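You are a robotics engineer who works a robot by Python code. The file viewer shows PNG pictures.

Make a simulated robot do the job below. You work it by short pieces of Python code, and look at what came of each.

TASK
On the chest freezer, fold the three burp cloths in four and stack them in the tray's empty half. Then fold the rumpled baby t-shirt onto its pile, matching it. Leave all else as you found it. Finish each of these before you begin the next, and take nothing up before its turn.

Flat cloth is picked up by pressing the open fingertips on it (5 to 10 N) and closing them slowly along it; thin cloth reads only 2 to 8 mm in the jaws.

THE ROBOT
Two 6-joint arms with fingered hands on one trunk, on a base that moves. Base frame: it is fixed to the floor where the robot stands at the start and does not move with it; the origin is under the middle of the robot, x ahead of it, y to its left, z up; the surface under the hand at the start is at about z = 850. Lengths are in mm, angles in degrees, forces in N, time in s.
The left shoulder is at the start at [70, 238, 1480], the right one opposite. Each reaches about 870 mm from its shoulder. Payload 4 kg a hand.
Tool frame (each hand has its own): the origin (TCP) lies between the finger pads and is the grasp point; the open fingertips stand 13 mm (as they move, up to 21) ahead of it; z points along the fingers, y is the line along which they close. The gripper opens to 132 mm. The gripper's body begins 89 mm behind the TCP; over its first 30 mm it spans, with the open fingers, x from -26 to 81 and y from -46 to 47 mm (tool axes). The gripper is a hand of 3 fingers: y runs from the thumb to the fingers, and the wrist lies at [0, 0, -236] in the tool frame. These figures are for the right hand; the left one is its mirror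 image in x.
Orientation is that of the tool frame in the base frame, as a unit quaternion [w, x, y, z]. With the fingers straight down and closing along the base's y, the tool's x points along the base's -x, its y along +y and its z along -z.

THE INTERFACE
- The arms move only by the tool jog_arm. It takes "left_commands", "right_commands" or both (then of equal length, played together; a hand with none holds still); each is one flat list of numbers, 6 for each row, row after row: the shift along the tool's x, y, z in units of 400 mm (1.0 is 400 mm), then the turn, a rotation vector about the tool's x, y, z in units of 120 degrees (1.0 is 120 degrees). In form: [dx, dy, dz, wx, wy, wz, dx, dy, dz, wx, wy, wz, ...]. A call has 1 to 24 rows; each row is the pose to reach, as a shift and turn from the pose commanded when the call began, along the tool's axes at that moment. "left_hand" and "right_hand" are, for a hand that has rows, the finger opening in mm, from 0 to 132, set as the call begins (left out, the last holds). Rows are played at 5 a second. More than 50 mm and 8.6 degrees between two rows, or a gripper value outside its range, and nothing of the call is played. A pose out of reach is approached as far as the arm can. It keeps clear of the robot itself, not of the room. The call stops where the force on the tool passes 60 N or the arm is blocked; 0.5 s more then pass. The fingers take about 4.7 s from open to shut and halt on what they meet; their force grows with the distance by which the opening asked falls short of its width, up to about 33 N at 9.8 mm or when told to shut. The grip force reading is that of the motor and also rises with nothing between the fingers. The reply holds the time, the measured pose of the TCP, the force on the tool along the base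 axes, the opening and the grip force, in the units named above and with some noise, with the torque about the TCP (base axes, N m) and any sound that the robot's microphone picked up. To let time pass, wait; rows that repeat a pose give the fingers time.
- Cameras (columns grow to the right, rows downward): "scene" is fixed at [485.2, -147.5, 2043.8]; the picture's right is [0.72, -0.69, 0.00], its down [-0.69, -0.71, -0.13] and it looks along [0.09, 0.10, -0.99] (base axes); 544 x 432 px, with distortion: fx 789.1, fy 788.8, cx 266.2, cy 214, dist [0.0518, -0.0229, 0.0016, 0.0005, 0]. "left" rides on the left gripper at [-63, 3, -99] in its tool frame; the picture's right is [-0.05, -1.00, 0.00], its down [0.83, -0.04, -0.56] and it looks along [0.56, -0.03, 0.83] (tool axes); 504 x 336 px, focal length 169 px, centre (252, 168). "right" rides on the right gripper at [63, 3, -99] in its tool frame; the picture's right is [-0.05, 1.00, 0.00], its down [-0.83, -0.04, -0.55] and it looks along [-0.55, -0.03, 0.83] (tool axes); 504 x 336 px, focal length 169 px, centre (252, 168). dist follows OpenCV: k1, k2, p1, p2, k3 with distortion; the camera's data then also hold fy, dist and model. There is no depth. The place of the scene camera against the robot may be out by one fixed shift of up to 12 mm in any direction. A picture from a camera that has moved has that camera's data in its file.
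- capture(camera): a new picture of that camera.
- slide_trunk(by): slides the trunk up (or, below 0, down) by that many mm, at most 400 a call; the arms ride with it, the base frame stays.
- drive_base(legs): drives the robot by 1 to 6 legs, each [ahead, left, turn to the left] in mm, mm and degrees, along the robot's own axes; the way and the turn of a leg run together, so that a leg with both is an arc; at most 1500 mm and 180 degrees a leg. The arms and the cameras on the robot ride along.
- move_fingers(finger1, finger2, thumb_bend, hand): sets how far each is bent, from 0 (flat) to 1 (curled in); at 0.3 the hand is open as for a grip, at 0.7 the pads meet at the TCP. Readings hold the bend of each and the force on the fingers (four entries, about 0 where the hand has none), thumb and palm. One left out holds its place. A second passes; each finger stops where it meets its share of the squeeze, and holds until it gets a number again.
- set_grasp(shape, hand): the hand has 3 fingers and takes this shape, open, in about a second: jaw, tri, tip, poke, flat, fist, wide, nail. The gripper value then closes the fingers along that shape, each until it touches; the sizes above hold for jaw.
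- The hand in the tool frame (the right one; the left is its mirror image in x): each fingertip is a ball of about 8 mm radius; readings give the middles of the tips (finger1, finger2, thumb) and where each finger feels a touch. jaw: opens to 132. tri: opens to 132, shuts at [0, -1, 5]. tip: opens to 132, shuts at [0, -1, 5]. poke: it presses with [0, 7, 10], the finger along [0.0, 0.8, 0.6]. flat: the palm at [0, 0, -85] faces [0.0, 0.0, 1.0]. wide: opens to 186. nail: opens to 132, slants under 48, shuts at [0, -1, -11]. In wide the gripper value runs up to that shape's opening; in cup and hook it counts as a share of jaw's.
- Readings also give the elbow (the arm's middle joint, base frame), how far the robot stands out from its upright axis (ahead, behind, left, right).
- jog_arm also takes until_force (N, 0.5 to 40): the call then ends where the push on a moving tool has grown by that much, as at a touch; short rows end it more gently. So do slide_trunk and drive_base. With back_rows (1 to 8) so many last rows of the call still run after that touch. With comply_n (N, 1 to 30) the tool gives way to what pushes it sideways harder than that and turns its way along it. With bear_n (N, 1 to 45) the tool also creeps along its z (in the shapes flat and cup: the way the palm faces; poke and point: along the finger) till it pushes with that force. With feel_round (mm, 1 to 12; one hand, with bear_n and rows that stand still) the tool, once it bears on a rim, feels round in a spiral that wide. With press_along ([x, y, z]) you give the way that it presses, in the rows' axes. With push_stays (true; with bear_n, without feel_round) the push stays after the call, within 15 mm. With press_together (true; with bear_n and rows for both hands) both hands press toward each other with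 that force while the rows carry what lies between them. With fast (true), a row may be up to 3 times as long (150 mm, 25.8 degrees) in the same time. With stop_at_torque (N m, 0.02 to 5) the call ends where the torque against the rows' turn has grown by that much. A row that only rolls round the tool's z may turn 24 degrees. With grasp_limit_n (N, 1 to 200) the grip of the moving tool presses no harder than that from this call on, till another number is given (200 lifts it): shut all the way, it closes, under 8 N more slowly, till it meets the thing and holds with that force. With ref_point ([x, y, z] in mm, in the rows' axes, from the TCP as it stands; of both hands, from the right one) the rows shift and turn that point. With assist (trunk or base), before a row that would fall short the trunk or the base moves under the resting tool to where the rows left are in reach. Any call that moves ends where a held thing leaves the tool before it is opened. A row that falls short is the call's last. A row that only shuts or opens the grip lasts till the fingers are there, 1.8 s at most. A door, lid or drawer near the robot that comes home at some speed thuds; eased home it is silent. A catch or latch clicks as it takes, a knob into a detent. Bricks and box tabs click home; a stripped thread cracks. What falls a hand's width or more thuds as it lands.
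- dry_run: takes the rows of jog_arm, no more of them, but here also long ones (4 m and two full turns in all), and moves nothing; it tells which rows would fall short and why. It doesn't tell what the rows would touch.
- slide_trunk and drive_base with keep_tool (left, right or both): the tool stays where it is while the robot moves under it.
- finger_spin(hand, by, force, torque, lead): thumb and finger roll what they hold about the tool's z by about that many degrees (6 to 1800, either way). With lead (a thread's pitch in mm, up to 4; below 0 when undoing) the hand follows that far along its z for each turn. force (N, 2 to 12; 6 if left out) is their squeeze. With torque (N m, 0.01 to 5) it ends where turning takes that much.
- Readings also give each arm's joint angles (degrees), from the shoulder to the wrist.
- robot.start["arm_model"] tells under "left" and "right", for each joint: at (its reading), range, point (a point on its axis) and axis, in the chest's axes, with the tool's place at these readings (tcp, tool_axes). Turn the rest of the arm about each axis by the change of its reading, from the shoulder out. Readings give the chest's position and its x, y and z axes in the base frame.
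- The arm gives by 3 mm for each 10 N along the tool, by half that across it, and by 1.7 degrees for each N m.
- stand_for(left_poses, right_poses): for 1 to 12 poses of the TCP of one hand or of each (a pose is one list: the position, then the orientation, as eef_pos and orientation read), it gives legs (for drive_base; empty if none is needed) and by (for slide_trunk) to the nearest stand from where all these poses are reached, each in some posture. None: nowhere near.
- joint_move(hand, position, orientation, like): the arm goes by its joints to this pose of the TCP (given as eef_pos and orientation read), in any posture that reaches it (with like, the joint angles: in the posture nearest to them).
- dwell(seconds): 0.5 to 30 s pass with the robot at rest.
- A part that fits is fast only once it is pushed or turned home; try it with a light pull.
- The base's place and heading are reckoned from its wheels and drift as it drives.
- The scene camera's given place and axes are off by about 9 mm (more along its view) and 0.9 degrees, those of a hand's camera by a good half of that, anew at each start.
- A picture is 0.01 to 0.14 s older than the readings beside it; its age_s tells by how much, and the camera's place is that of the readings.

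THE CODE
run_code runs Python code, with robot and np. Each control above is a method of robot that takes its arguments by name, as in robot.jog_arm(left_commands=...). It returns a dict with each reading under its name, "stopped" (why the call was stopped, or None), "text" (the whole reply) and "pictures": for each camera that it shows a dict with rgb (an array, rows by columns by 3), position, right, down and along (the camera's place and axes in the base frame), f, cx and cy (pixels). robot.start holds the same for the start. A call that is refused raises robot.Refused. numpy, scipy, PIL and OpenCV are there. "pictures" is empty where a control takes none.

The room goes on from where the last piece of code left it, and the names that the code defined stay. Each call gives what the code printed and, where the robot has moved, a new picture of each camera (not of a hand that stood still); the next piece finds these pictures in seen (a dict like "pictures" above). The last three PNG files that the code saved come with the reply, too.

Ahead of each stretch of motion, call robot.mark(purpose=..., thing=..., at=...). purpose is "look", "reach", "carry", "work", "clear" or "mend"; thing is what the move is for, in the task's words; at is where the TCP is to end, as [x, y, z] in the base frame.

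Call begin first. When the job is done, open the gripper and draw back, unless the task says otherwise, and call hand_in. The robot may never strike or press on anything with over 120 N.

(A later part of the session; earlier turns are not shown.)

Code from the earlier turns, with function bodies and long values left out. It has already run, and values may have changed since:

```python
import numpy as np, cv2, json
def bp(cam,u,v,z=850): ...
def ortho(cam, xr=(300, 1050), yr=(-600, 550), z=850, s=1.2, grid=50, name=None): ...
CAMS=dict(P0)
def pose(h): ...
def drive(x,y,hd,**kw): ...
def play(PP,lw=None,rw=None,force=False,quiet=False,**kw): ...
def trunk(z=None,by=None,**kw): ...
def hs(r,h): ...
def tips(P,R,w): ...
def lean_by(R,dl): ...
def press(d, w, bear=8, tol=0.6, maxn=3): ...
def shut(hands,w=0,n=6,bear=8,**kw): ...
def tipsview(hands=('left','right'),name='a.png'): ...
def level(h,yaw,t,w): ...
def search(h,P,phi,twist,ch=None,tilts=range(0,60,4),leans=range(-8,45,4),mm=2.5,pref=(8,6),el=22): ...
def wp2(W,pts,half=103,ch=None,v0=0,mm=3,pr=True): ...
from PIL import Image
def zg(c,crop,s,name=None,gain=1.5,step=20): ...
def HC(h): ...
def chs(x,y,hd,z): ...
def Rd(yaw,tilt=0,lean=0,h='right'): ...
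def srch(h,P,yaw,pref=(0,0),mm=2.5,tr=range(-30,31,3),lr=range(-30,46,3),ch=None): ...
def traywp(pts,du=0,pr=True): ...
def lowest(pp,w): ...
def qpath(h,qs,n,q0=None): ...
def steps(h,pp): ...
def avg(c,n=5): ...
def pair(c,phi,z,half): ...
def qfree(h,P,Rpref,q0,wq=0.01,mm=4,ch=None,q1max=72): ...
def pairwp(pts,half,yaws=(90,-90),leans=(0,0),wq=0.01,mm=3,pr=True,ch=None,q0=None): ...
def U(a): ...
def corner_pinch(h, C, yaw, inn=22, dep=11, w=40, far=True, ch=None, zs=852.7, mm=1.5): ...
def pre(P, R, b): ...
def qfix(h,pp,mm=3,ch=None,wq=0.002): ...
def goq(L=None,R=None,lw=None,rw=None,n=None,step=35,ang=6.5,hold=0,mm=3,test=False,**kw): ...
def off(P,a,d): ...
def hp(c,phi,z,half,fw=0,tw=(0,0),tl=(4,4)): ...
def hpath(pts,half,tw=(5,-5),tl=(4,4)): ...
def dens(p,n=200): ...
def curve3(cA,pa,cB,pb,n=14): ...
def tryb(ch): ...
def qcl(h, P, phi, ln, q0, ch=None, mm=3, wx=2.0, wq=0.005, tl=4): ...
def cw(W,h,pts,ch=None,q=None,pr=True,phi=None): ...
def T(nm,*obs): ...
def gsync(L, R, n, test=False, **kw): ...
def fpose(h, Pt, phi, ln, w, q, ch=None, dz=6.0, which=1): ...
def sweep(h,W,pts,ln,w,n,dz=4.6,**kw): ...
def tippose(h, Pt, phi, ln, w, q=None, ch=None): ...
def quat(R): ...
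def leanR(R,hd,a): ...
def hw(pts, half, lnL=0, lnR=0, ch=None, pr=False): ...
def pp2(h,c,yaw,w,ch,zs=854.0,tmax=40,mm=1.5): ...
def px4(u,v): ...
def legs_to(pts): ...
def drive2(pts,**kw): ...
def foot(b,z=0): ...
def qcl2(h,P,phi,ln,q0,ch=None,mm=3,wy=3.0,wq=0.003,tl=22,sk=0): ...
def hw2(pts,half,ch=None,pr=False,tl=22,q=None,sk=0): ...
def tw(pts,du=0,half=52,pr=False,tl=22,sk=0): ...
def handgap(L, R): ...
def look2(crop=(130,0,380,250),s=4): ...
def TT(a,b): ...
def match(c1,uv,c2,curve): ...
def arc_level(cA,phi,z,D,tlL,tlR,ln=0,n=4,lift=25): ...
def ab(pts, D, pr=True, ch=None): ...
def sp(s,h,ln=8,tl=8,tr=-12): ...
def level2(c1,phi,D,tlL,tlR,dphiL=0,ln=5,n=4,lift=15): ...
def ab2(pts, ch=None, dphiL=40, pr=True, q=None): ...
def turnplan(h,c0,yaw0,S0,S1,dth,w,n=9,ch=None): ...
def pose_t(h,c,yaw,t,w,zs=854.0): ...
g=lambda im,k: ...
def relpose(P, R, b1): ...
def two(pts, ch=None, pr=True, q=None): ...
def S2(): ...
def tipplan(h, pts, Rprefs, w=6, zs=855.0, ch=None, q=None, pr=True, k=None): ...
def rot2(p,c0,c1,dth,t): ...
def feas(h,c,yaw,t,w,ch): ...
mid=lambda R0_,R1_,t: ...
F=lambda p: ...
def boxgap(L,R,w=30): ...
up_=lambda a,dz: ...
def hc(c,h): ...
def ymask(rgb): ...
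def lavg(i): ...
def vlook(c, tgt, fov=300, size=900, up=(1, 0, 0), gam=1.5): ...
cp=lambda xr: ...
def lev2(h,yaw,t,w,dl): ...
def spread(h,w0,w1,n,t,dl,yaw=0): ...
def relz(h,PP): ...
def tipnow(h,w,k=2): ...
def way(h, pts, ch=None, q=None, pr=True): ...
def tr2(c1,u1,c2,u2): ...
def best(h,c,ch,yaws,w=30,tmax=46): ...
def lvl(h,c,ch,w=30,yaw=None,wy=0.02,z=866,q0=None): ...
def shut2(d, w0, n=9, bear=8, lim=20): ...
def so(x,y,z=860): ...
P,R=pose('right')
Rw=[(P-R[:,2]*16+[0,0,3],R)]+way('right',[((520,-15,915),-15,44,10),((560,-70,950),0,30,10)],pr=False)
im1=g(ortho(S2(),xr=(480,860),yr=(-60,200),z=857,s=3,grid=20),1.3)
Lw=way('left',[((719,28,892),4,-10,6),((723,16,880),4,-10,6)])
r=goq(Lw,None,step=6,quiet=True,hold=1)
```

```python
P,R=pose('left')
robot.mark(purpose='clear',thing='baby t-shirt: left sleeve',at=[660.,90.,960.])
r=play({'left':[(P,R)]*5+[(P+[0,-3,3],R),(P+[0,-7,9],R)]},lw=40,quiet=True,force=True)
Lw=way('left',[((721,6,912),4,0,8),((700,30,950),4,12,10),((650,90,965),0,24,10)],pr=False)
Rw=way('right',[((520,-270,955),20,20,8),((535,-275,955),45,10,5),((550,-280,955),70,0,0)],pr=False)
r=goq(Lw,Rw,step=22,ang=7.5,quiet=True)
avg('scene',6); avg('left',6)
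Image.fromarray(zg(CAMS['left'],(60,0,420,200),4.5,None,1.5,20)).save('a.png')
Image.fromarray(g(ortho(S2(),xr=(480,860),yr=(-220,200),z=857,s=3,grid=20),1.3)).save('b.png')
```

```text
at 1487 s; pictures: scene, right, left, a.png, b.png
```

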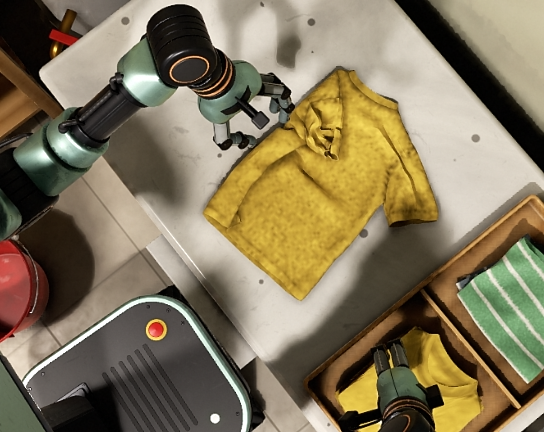

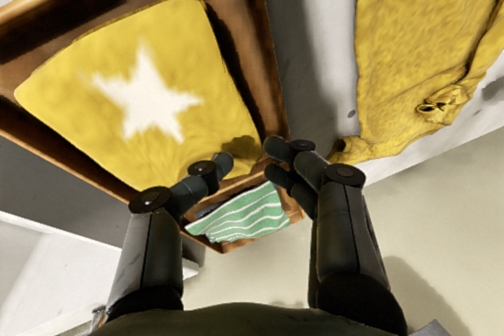

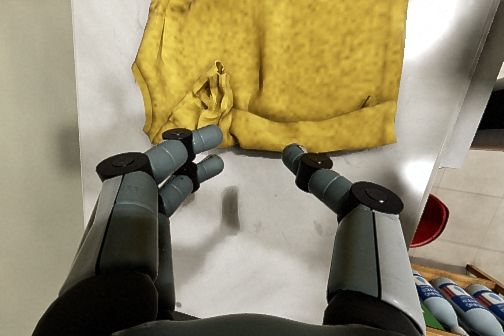

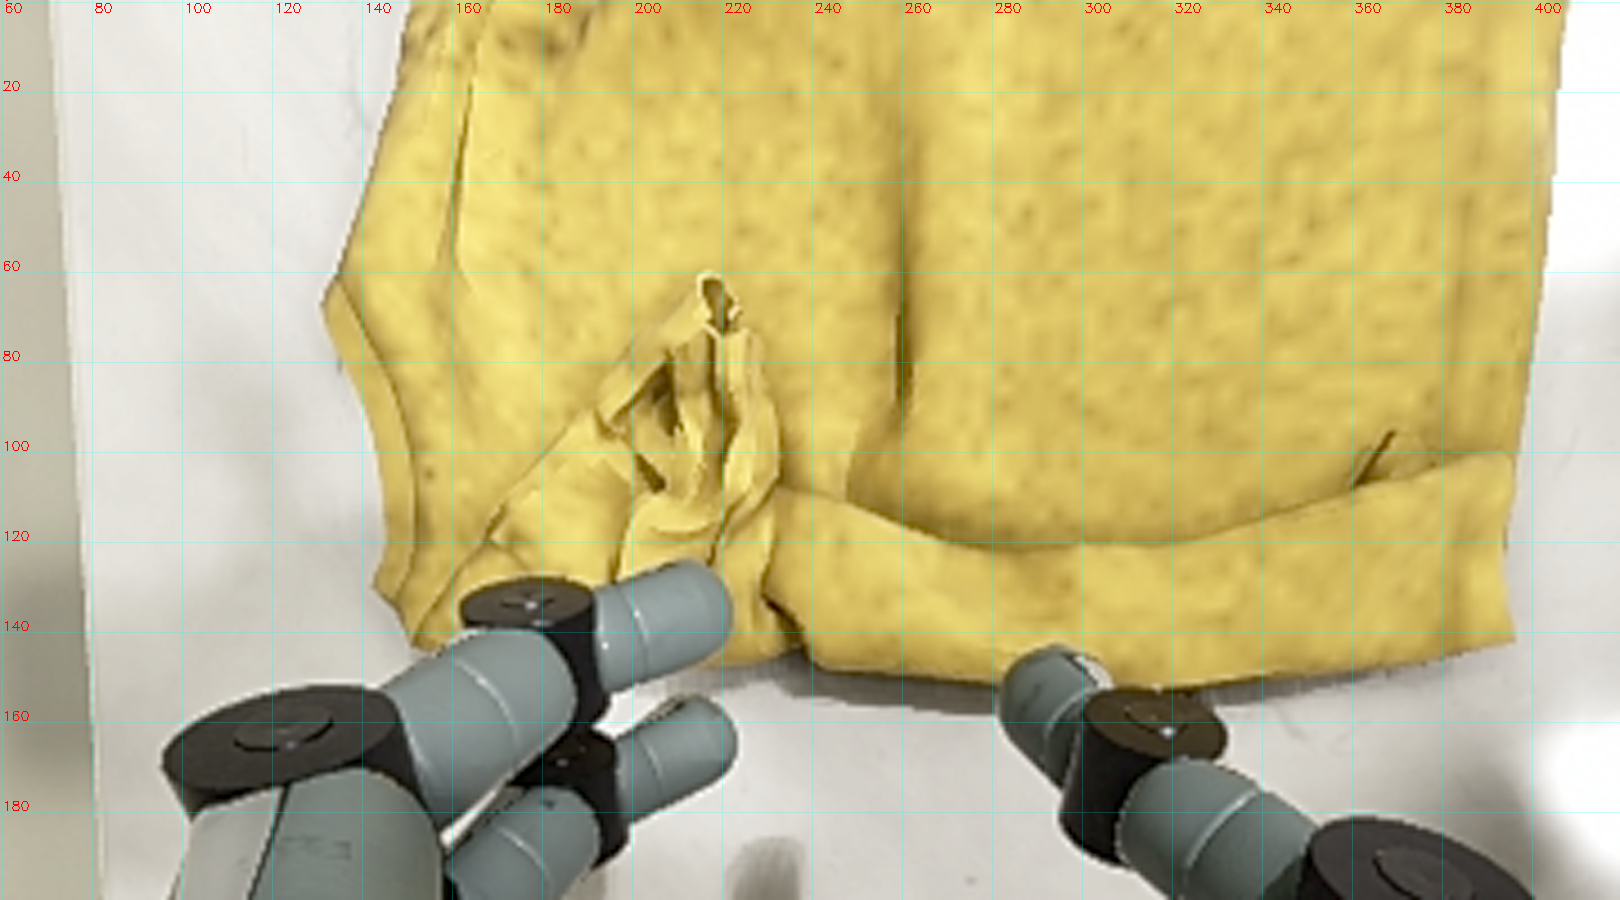

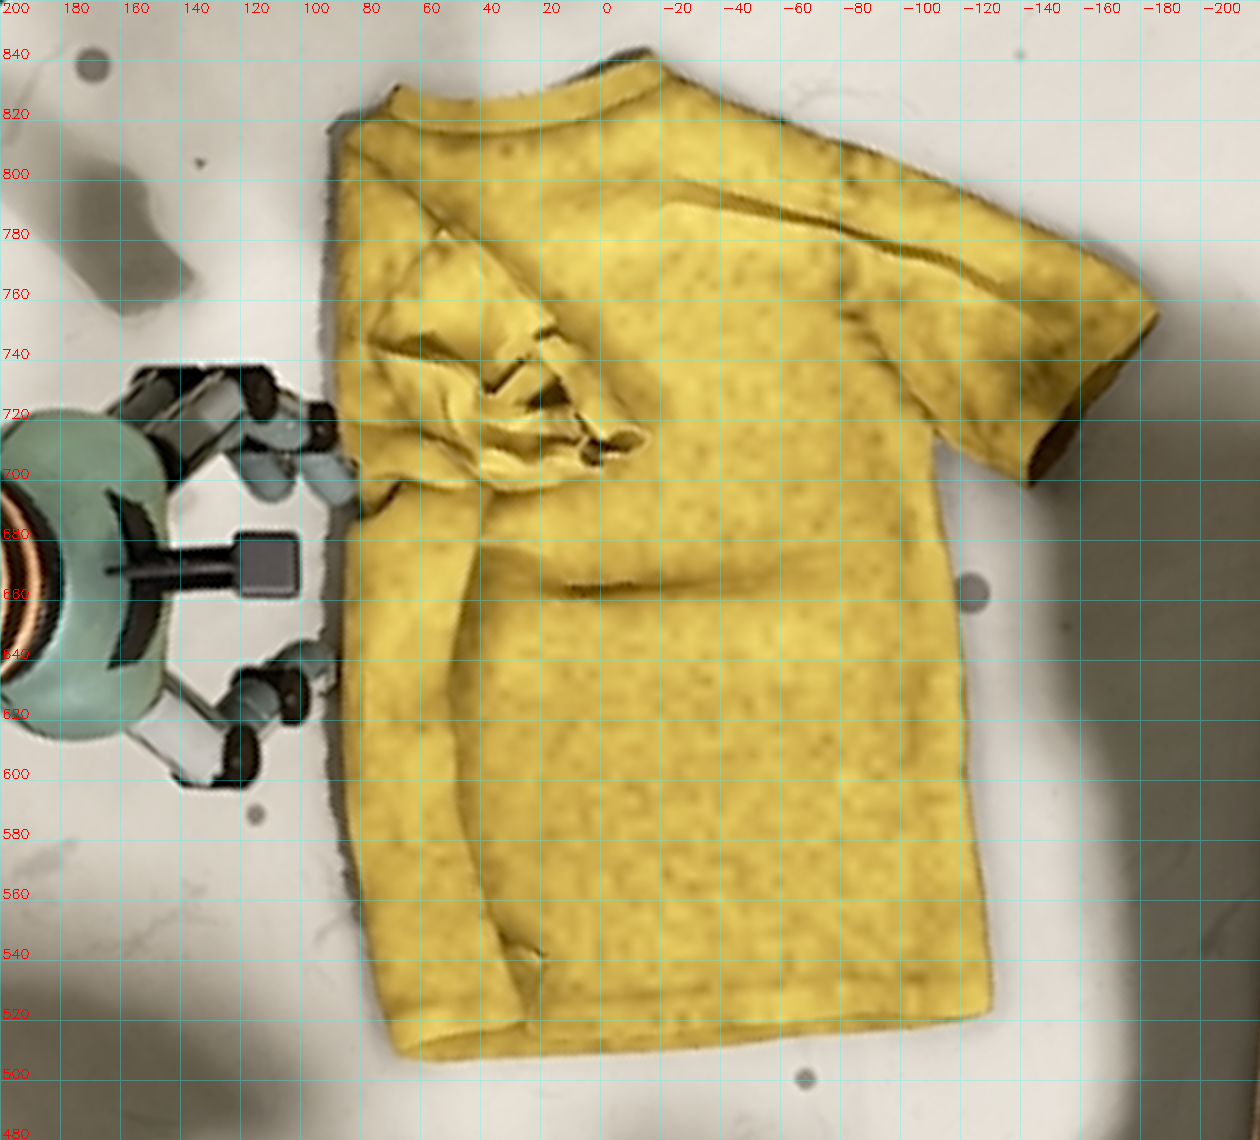

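```python
ch1=chs(102,-30,17,1385)
way('right',[((731,-151,868),53,0,0),((725,-60,945),90,0,0),((720,28,888),127,0,0),((530,-80,880),90,0,0),((524,-30,872),90,0,0)],ch=ch1)
robot.mark(purpose='reach',thing='baby t-shirt: right cuff',at=[731.,-151.,868.])
r=drive(102,-30,17); r=trunk(1385)
R=way('right',[((690,-140,950),58,0,0),((731,-151,895),53,0,0)])
r=goq(None,R,rw=22,step=25,quiet=True)
avg('right',6); avg('scene',6)
Image.fromarray(g(ortho(HC('right'),xr=(660,800),yr=(-210,-70),z=856,s=7,grid=10),1.6)).save('a.png')
```

```text
r [ 731. -151.  868.] [28, 7, 0, 65, 6, -92, -39] 1 [ 0.01  0.   -1.  ]
r [725. -60. 945.] [33, -3, 0, 70, -3, -104, -71] 0 [-0.  0. -1.]
r [720.  28. 888.] [40, -11, 0, 47, -8, -88, -102] 1 [-0.01  0.01 -1.  ]
r [530. -80. 880.] [-3, -6, 0, 107, 3, -106, -73] 9 [-0.07  0.14 -0.99]
r [524. -30. 872.] [-1, -6, 0, 101, 15, -102, -70] 21 [-0.14  0.33 -0.93]
t 1489.3 stopped None
  left [541.8, 327.2, 964.3] F [0.1, 0.0, 0.5] w 41.6 gf 0.0 q [16.8, 14.0, 0.0, 105.9, 37.0, -105.8, 20.1]
  right [610.4, -50.1, 955.8] F [-0.1, -0.3, -0.9] w 21.7 gf 0.1 q [9.0, -5.4, 0.0, 117.9, 8.3, -111.6, -72.7]
[102.1, -28.7, 16.6] [104.0, -28.9, 1325.0]
chest [103.6, -28.6, 1384.9] None
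r [ 690. -140.  950.] [24, 6, 0, 86, 5, -110, -42] 1 [ 0.01 -0.   -1.  ]
r [ 731. -151.  895.] [29, 7, 0, 67, 6, -96, -39] 0 [ 0.  0. -1.]
right dev max 1 end 0 (np.float64(24.6), np.float64(7.2))
at 1493 s; pictures: scene, right, left, a.png
```

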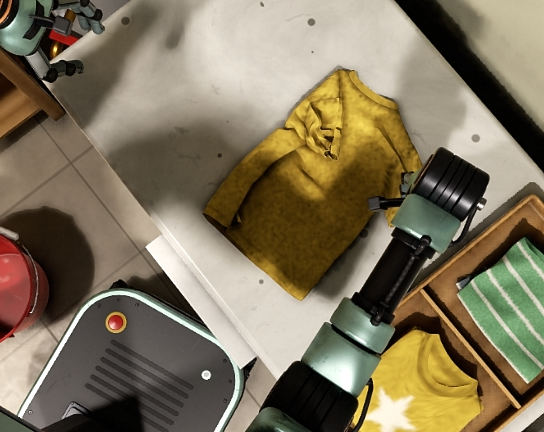

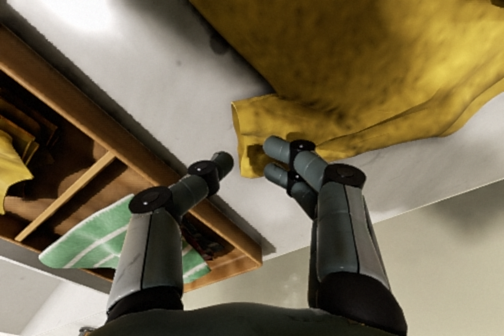

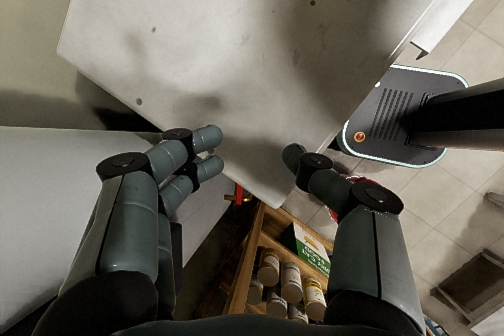

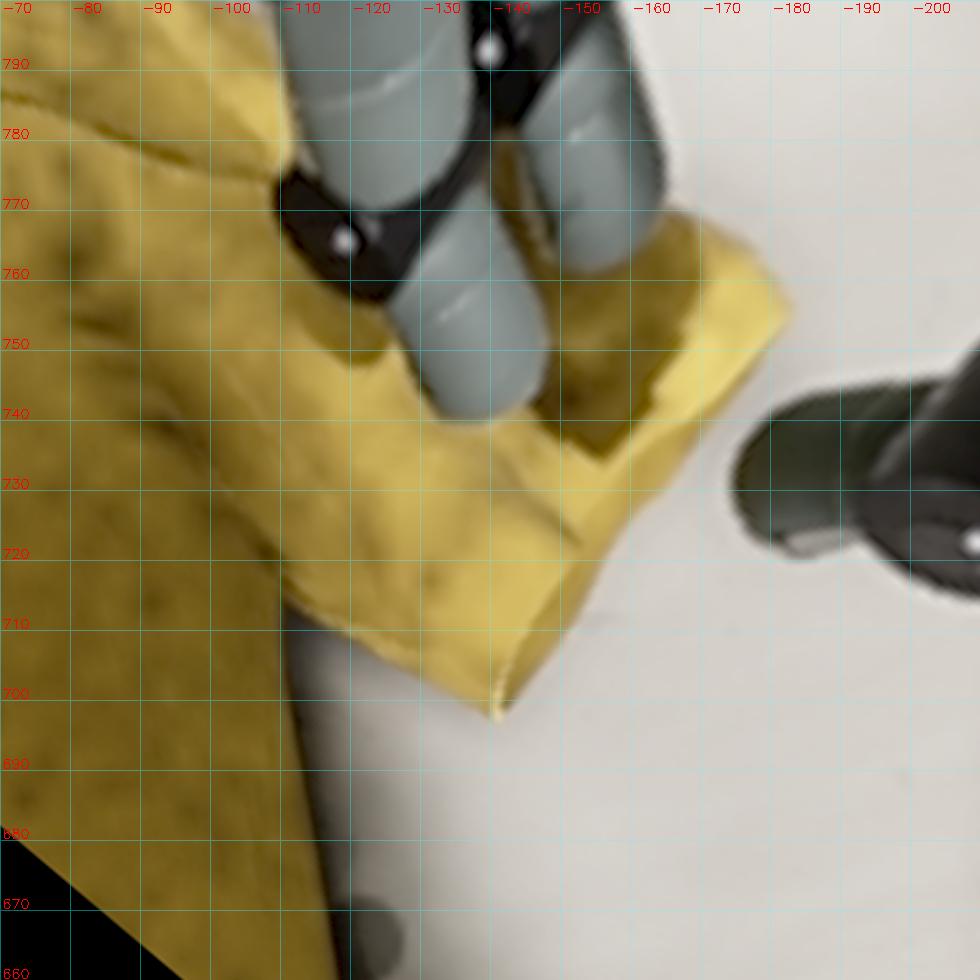

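```python
W=22; PR,RR=pose_t('right',(735.5,-143),53,0,W,zs=854.5); print(tips(PR,RR,W).round())
r=goq(None,[up_((PR,RR),8)],n=2,quiet=True)
ys=press({'right':(PR,RR)},W,bear=8)
avg('right',4); im1=zg(CAMS['right'],(170,70,330,220),5,None,1.6,20)
robot.mark(purpose='work',thing='baby t-shirt: pinch its right cuff',at=[float(x) for x in PR])
r=shut2({'right':(5,0)},W)
avg('right',4); im2=zg(CAMS['right'],(170,70,330,220),5,None,1.6,20)
P,R=pose('right')
r=play({'right':[(P+[0,0,7],R),(P+[0,2,15],R),(P+[0,6,24],R)]},quiet=True); hs(r,'right')
avg('right',4); Image.fromarray(np.hstack([im1,im2,zg(CAMS['right'],(170,70,330,220),5,None,1.6,20)])).save('b.png')
```

```text
[[ 738. -120.  862.]
 [ 757. -135.  862.]
 [ 724. -159.  865.]]
   right cop 8.7 Fz -10.5 z 865.8 lean -1.1 w 22.6 ff [0.0, 0.0, 0.0, 0.0, 0.0, 0.0]
right [740.3, -137.7, 866.0] F [0.7, 0.7, 7.6] w 0.0 gf 20.0 ff [0.1, 0.0, 0.0, 0.1, 0.0, 0.0] tips [[11.0, 4.1, 5.0], [-11.8, 4.8, 4.8], [0.4, -7.1, 5.1]] touch None
right [738.1, -132.6, 885.3] F [-0.1, -0.2, -0.9] w 0.0 gf 20.2 ff [0.0, 0.1, 0.0, 0.0, 0.0, 0.0] tips [[11.0, 4.1, 5.0], [-11.8, 4.8, 4.8], [0.4, -7.1, 5.1]] touch None
at 1499 s; pictures: scene, right
```

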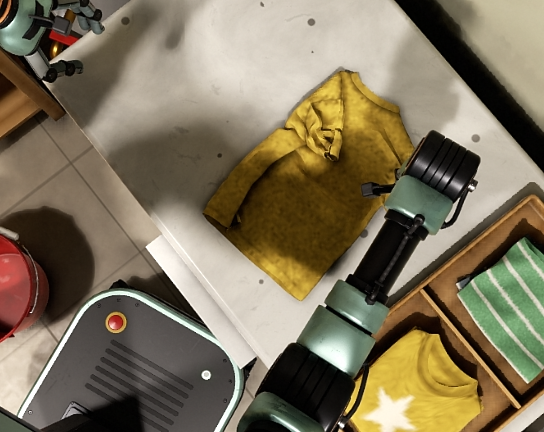

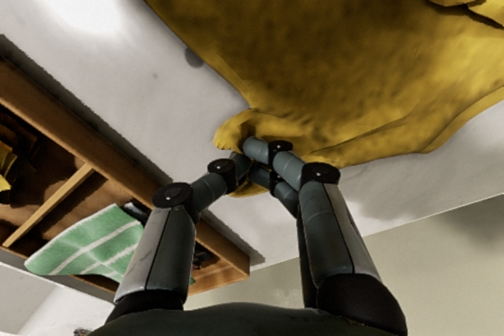

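View /workdir/runs/start0/b.png

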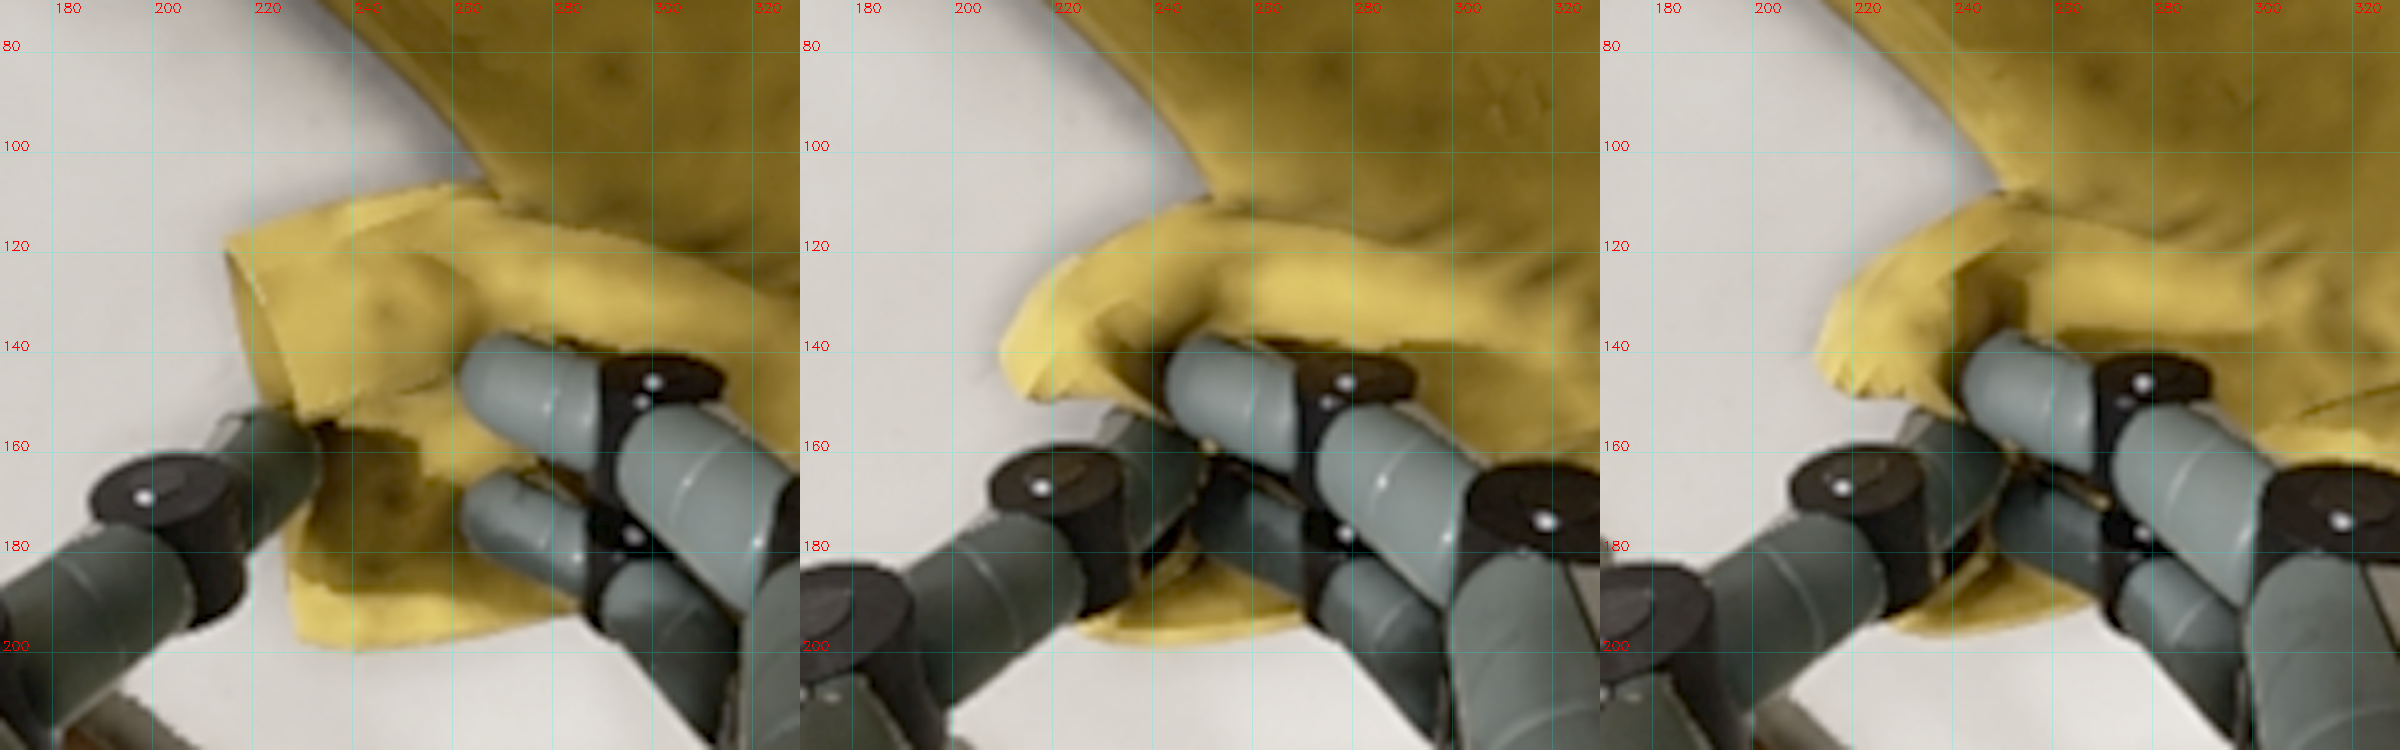

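```python
R=way('right',[((736,-108,915),62,0,0),((730,-60,936),88,0,0),((724,-15,924),110,0,0)])
robot.mark(purpose='work',thing='baby t-shirt: fold its right sleeve over the back',at=[720.,25.,888.])
r=goq(None,R,step=10,ang=6,quiet=True,hold=1)
avg('right',6); avg('scene',6)
Image.fromarray(zg(CAMS['right'],(110,0,400,260),4,None,1.6,20)).save('a.png')
Image.fromarray(g(ortho(S2(),xr=(480,860),yr=(-220,200),z=857,s=3,grid=20),1.3)).save('b.png')
```

```text
r [ 736. -108.  915.] [33, 2, 0, 65, 2, -99, -46] 0 [-0.  0. -1.]
r [730. -60. 936.] [35, -3, 0, 66, -3, -101, -70] 0 [-0.  0. -1.]
r [724. -15. 924.] [37, -8, 0, 60, -7, -97, -89] 0 [ 0.  0. -1.]
at 1503 s; pictures: scene, right, a.png, b.png
```

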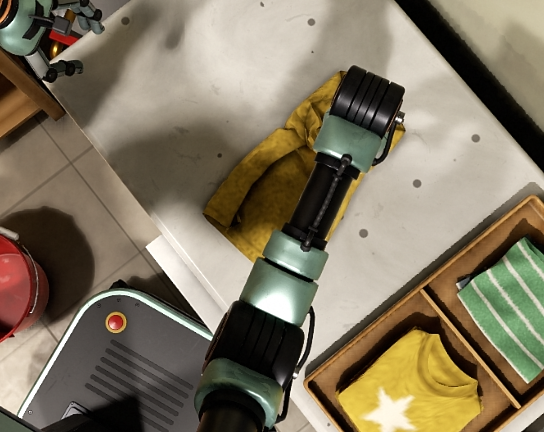

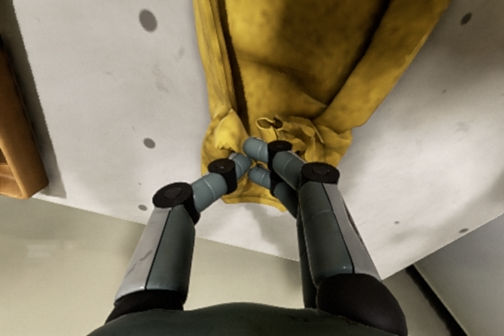

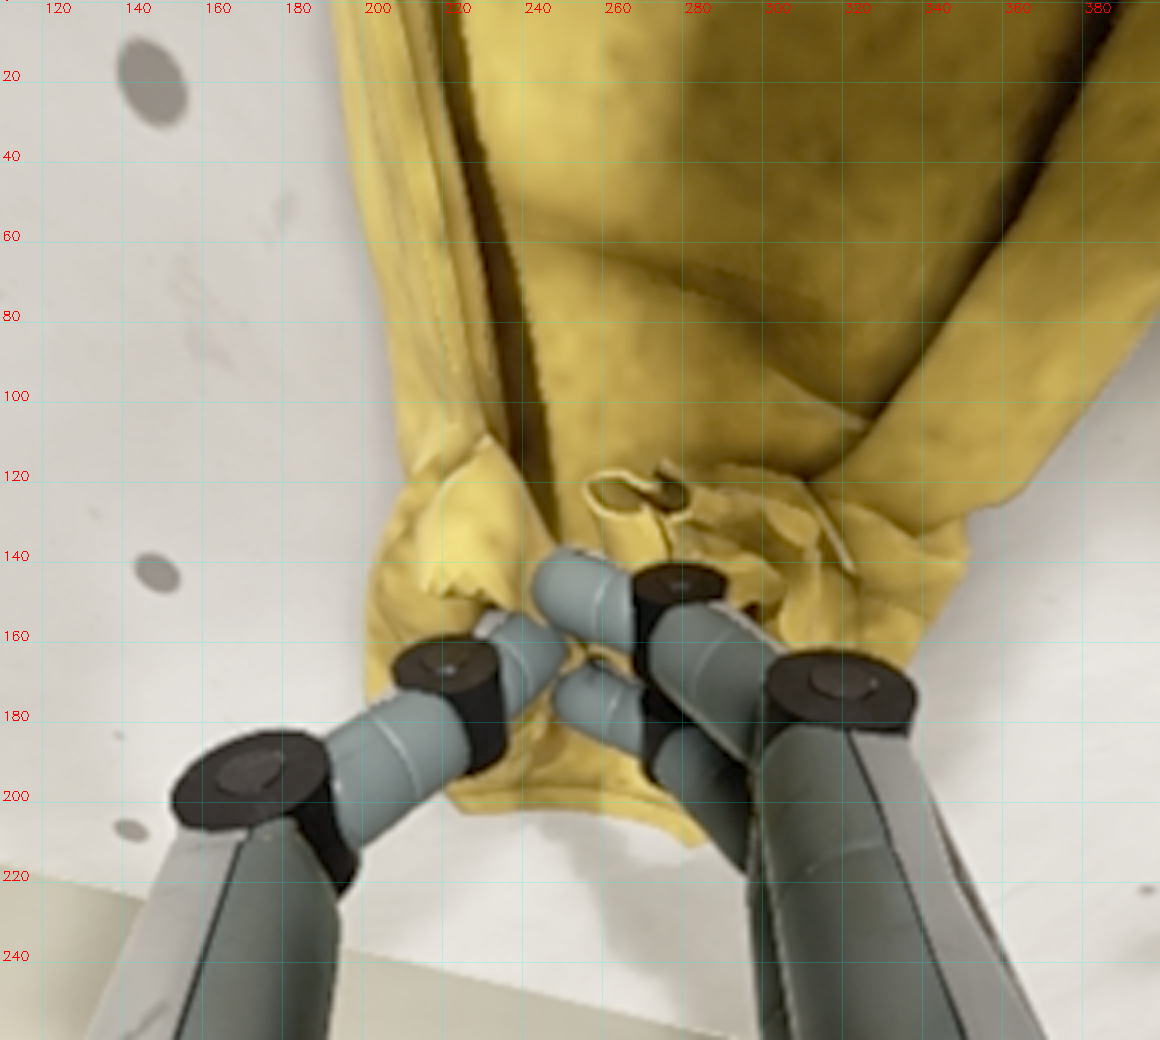

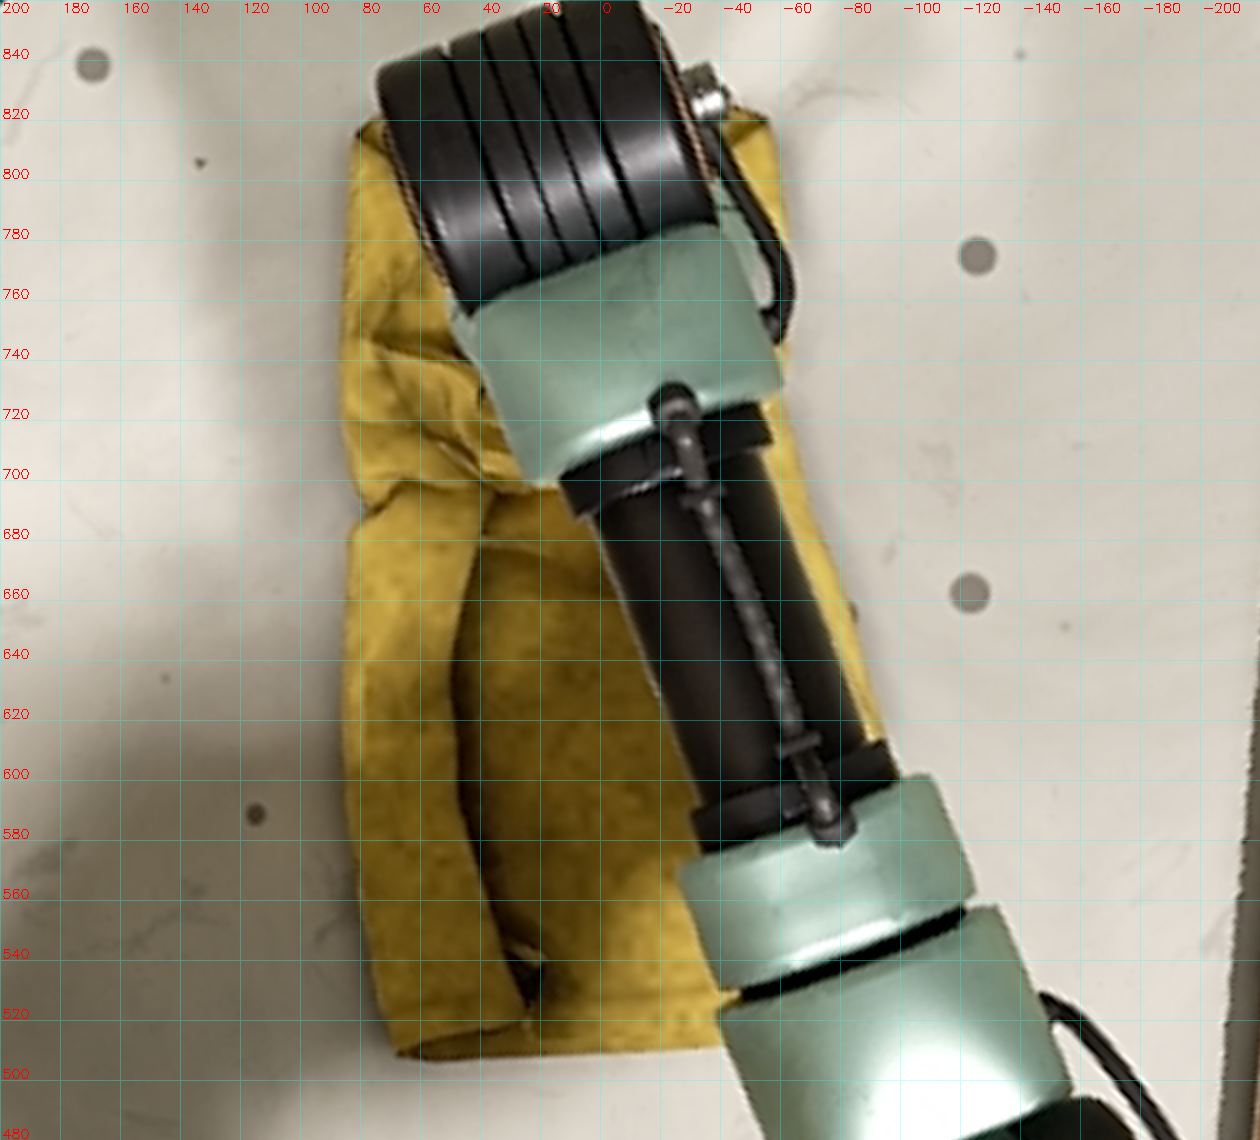

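```python
R=way('right',[((723,3,908),116,0,-6),((722,17,893),120,0,-10)])
r=goq(None,R,step=7,quiet=True,hold=1)
avg('right',6); im1=zg(CAMS['right'],(110,0,400,260),3.3,None,1.6,20)
P,R_=pose('right')
robot.mark(purpose='clear',thing='baby t-shirt: right sleeve',at=[640.,-70.,950.])
r=play({'right':[(P,R_)]*3+[(P+[0,3,2],R_),(P+[0,7,7],R_)]},rw=20,quiet=True,force=True)
R=way('right',[((720,24,922),116,0,0),((690,-10,950),105,0,0),((600,-100,945),90,0,0)],pr=False)
r=goq(None,R,step=22,quiet=True)
avg('right',6); avg('scene',6)
Image.fromarray(np.hstack([im1,zg(CAMS['right'],(110,0,400,260),3.3,None,1.6,20)])).save('a.png')
Image.fromarray(g(ortho(S2(),xr=(480,860),yr=(-220,200),z=857,s=3,grid=20),1.3)).save('b.png')
```

```text
r [723.   3. 908.] [40, -11, 0, 50, -13, -93, -92] 3 [ 0.   -0.07 -1.  ]
r [722.  17. 893.] [47, -13, 0, 36, -16, -88, -92] 6 [-0.02 -0.14 -0.99]
right dev max 1 end 0 (np.float64(26.0), np.float64(4.8))
at 1510 s; pictures: scene, right, a.png, b.png
```

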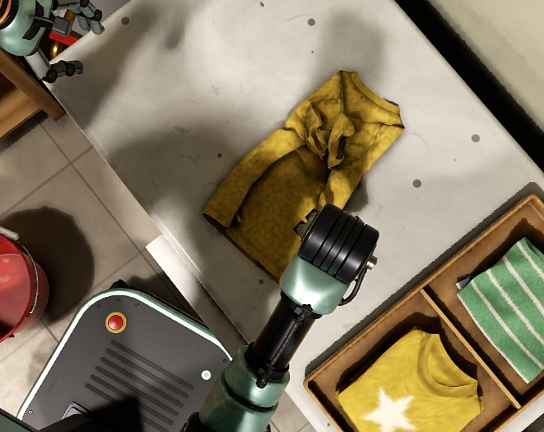

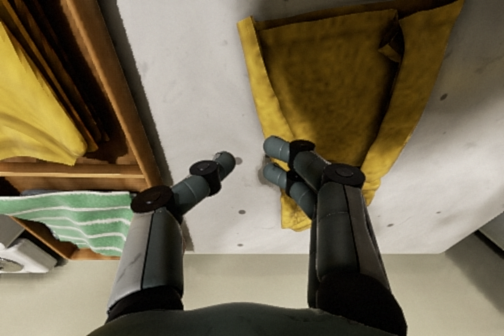

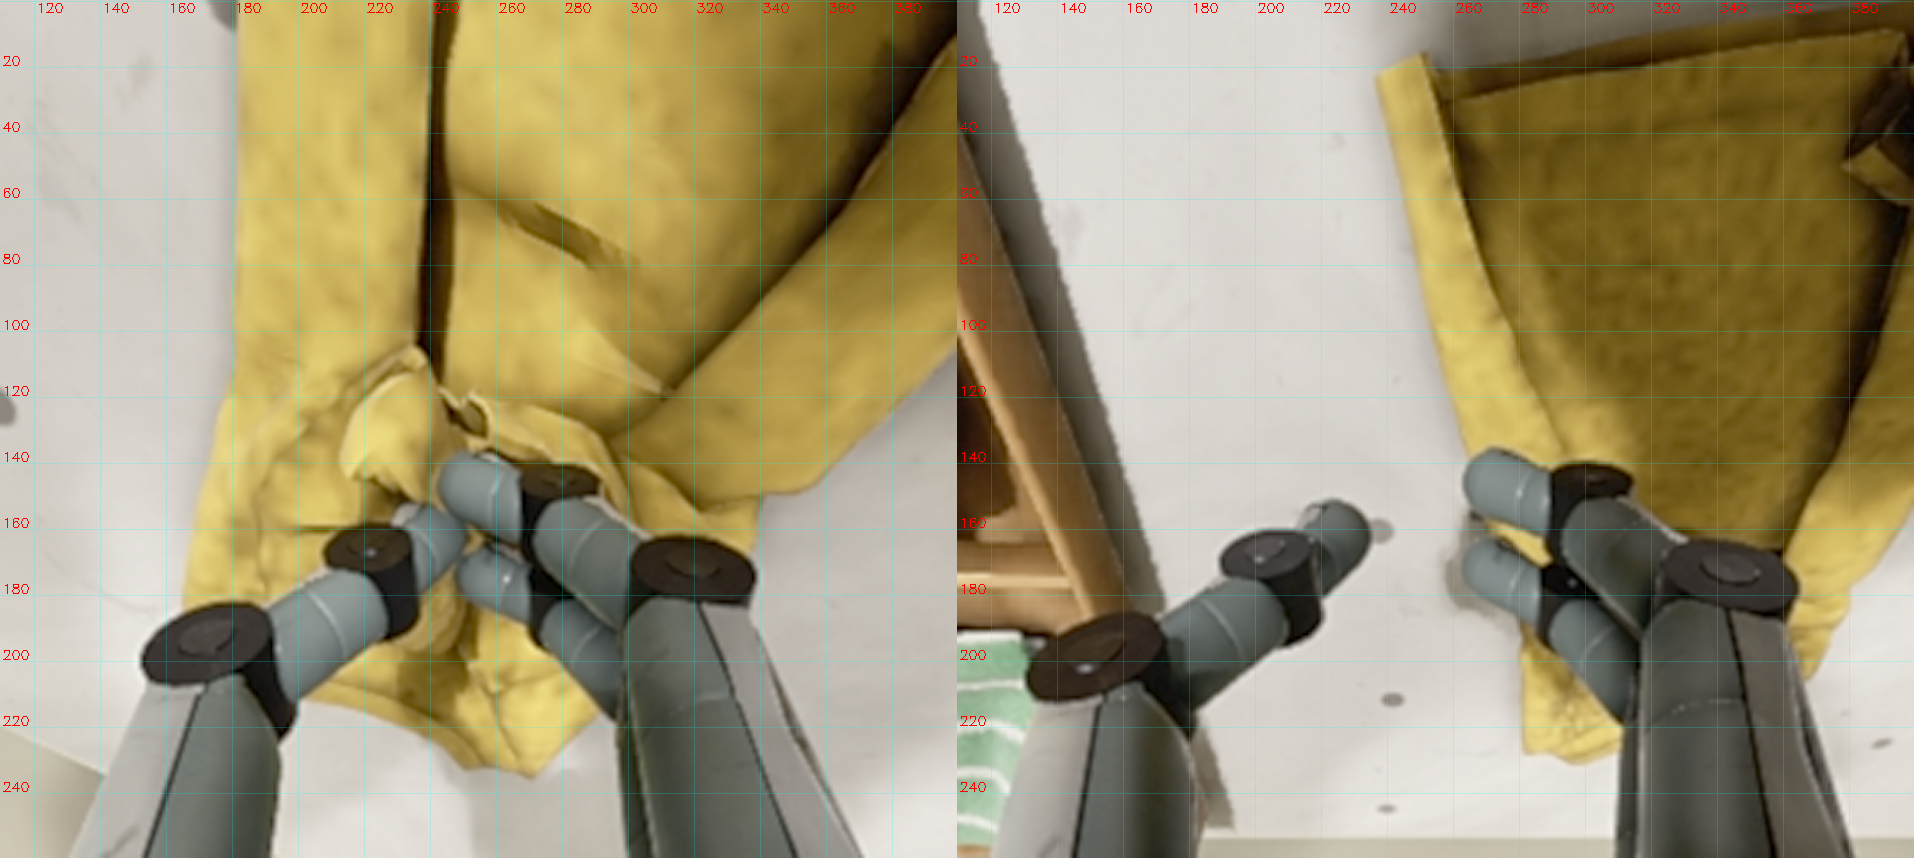

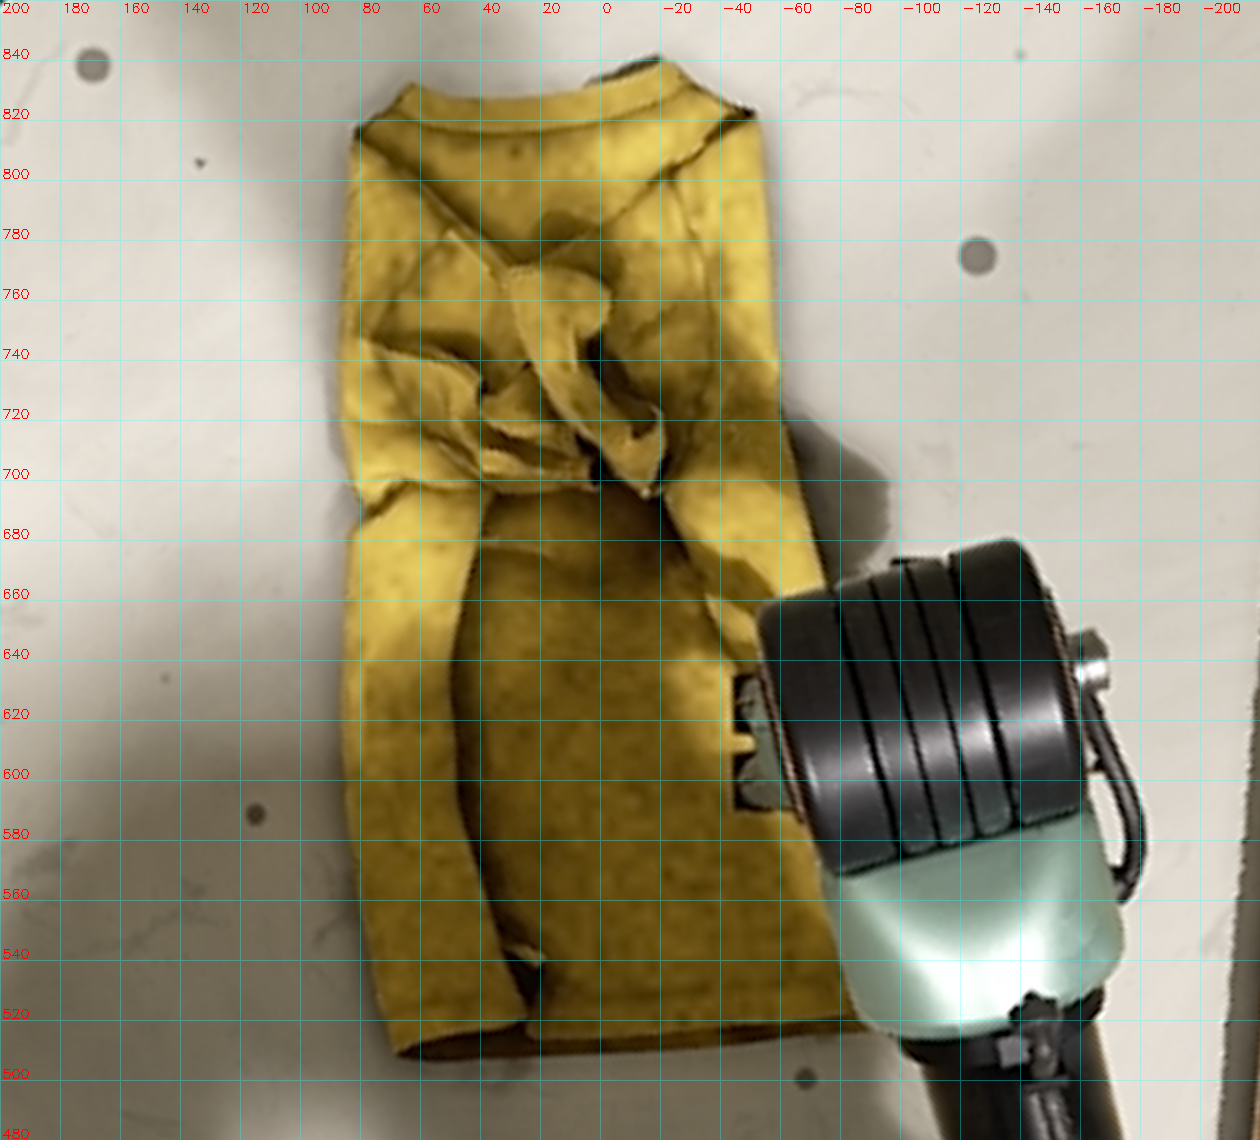

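```python
c0=dict(HC('right'))
for z in (855,870,880): print(z,[bp(c0,*u,z=z).round()[:2].tolist() for u in ((251,16),(237,23),(256,24),(257,31),(268,80))])
R=way('right',[((545,-98,915),92,0,0)])
robot.mark(purpose='reach',thing='baby t-shirt: right hem corner',at=[533.,-98.,875.])
r=goq(None,R,rw=24,step=18,quiet=True)
avg('right',6); avg('scene',6); avg('left',4)
Image.fromarray(np.hstack([zg(c0,(210,0,310,130),7,None,1.6,10),zg(CAMS['right'],(190,70,290,200),7,None,1.6,10)])).save('a.png')
```

```text
855 [[515.0, -93.0], [519.0, -105.0], [520.0, -89.0], [524.0, -89.0], [563.0, -78.0]]
870 [[516.0, -94.0], [519.0, -105.0], [521.0, -90.0], [525.0, -90.0], [560.0, -80.0]]
880 [[517.0, -94.0], [520.0, -105.0], [521.0, -91.0], [525.0, -90.0], [558.0, -81.0]]
r [545. -98. 915.] [0, -6, 0, 110, -1, -111, -76] 5 [-0.03  0.08 -1.  ]
at 1511 s; pictures: scene, right, a.png
```

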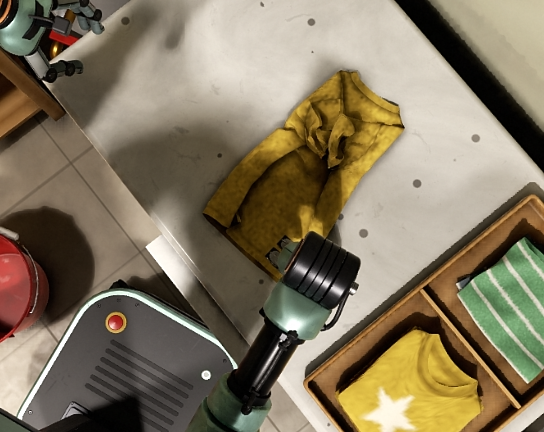

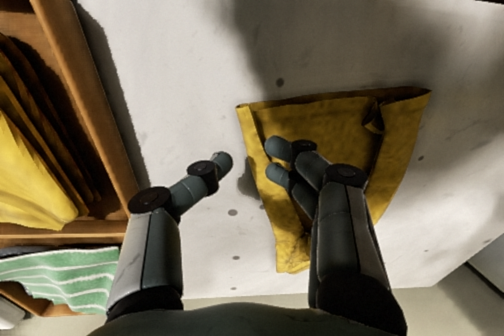

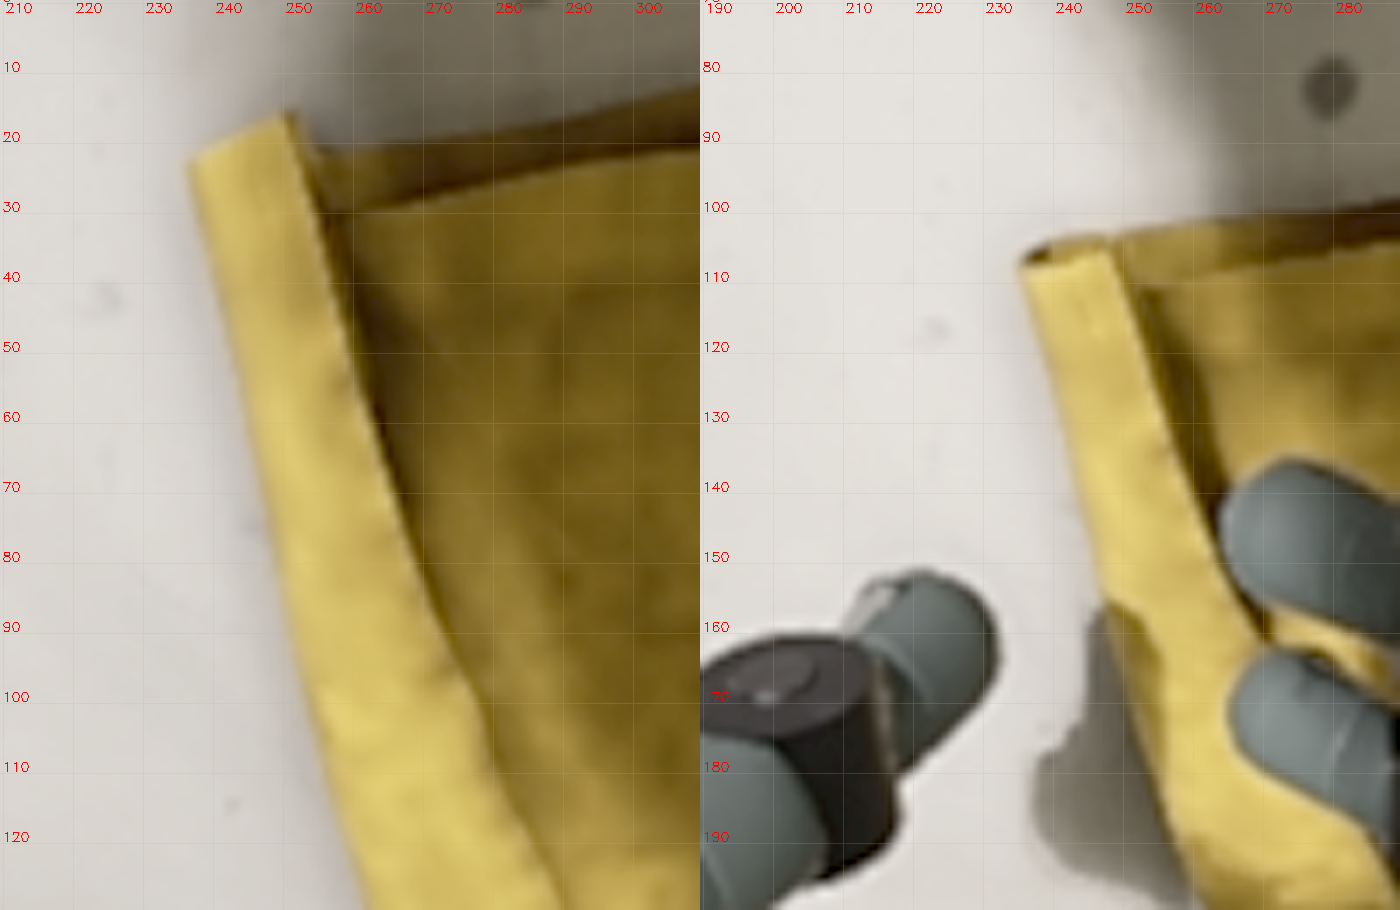

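```python
c1=HC('right')
print('corner',tr2(c0,(250,16),c1,(247.5,105.5)),'outer',tr2(c0,(236.5,23),c1,(235.5,108)))
Image.fromarray(np.hstack([zg(CAMS['scene'],(300,90,380,190),10,None,1.8,10),np.pad(zg(CAMS['left'],(0,0,250,170),3,None,1.5,20),((0,490),(0,0),(0,0)))])).save('a.png')
Image.fromarray(g(ortho(c1,xr=(500,700),yr=(-130,20),z=868,s=5,grid=10),1.6)).save('b.png')
```

```text
corner (array([516., -94., 867.]), np.float64(0.3)) outer (array([ 519., -105.,  860.]), np.float64(1.0))
at 1511 s; pictures: a.png, b.png
```

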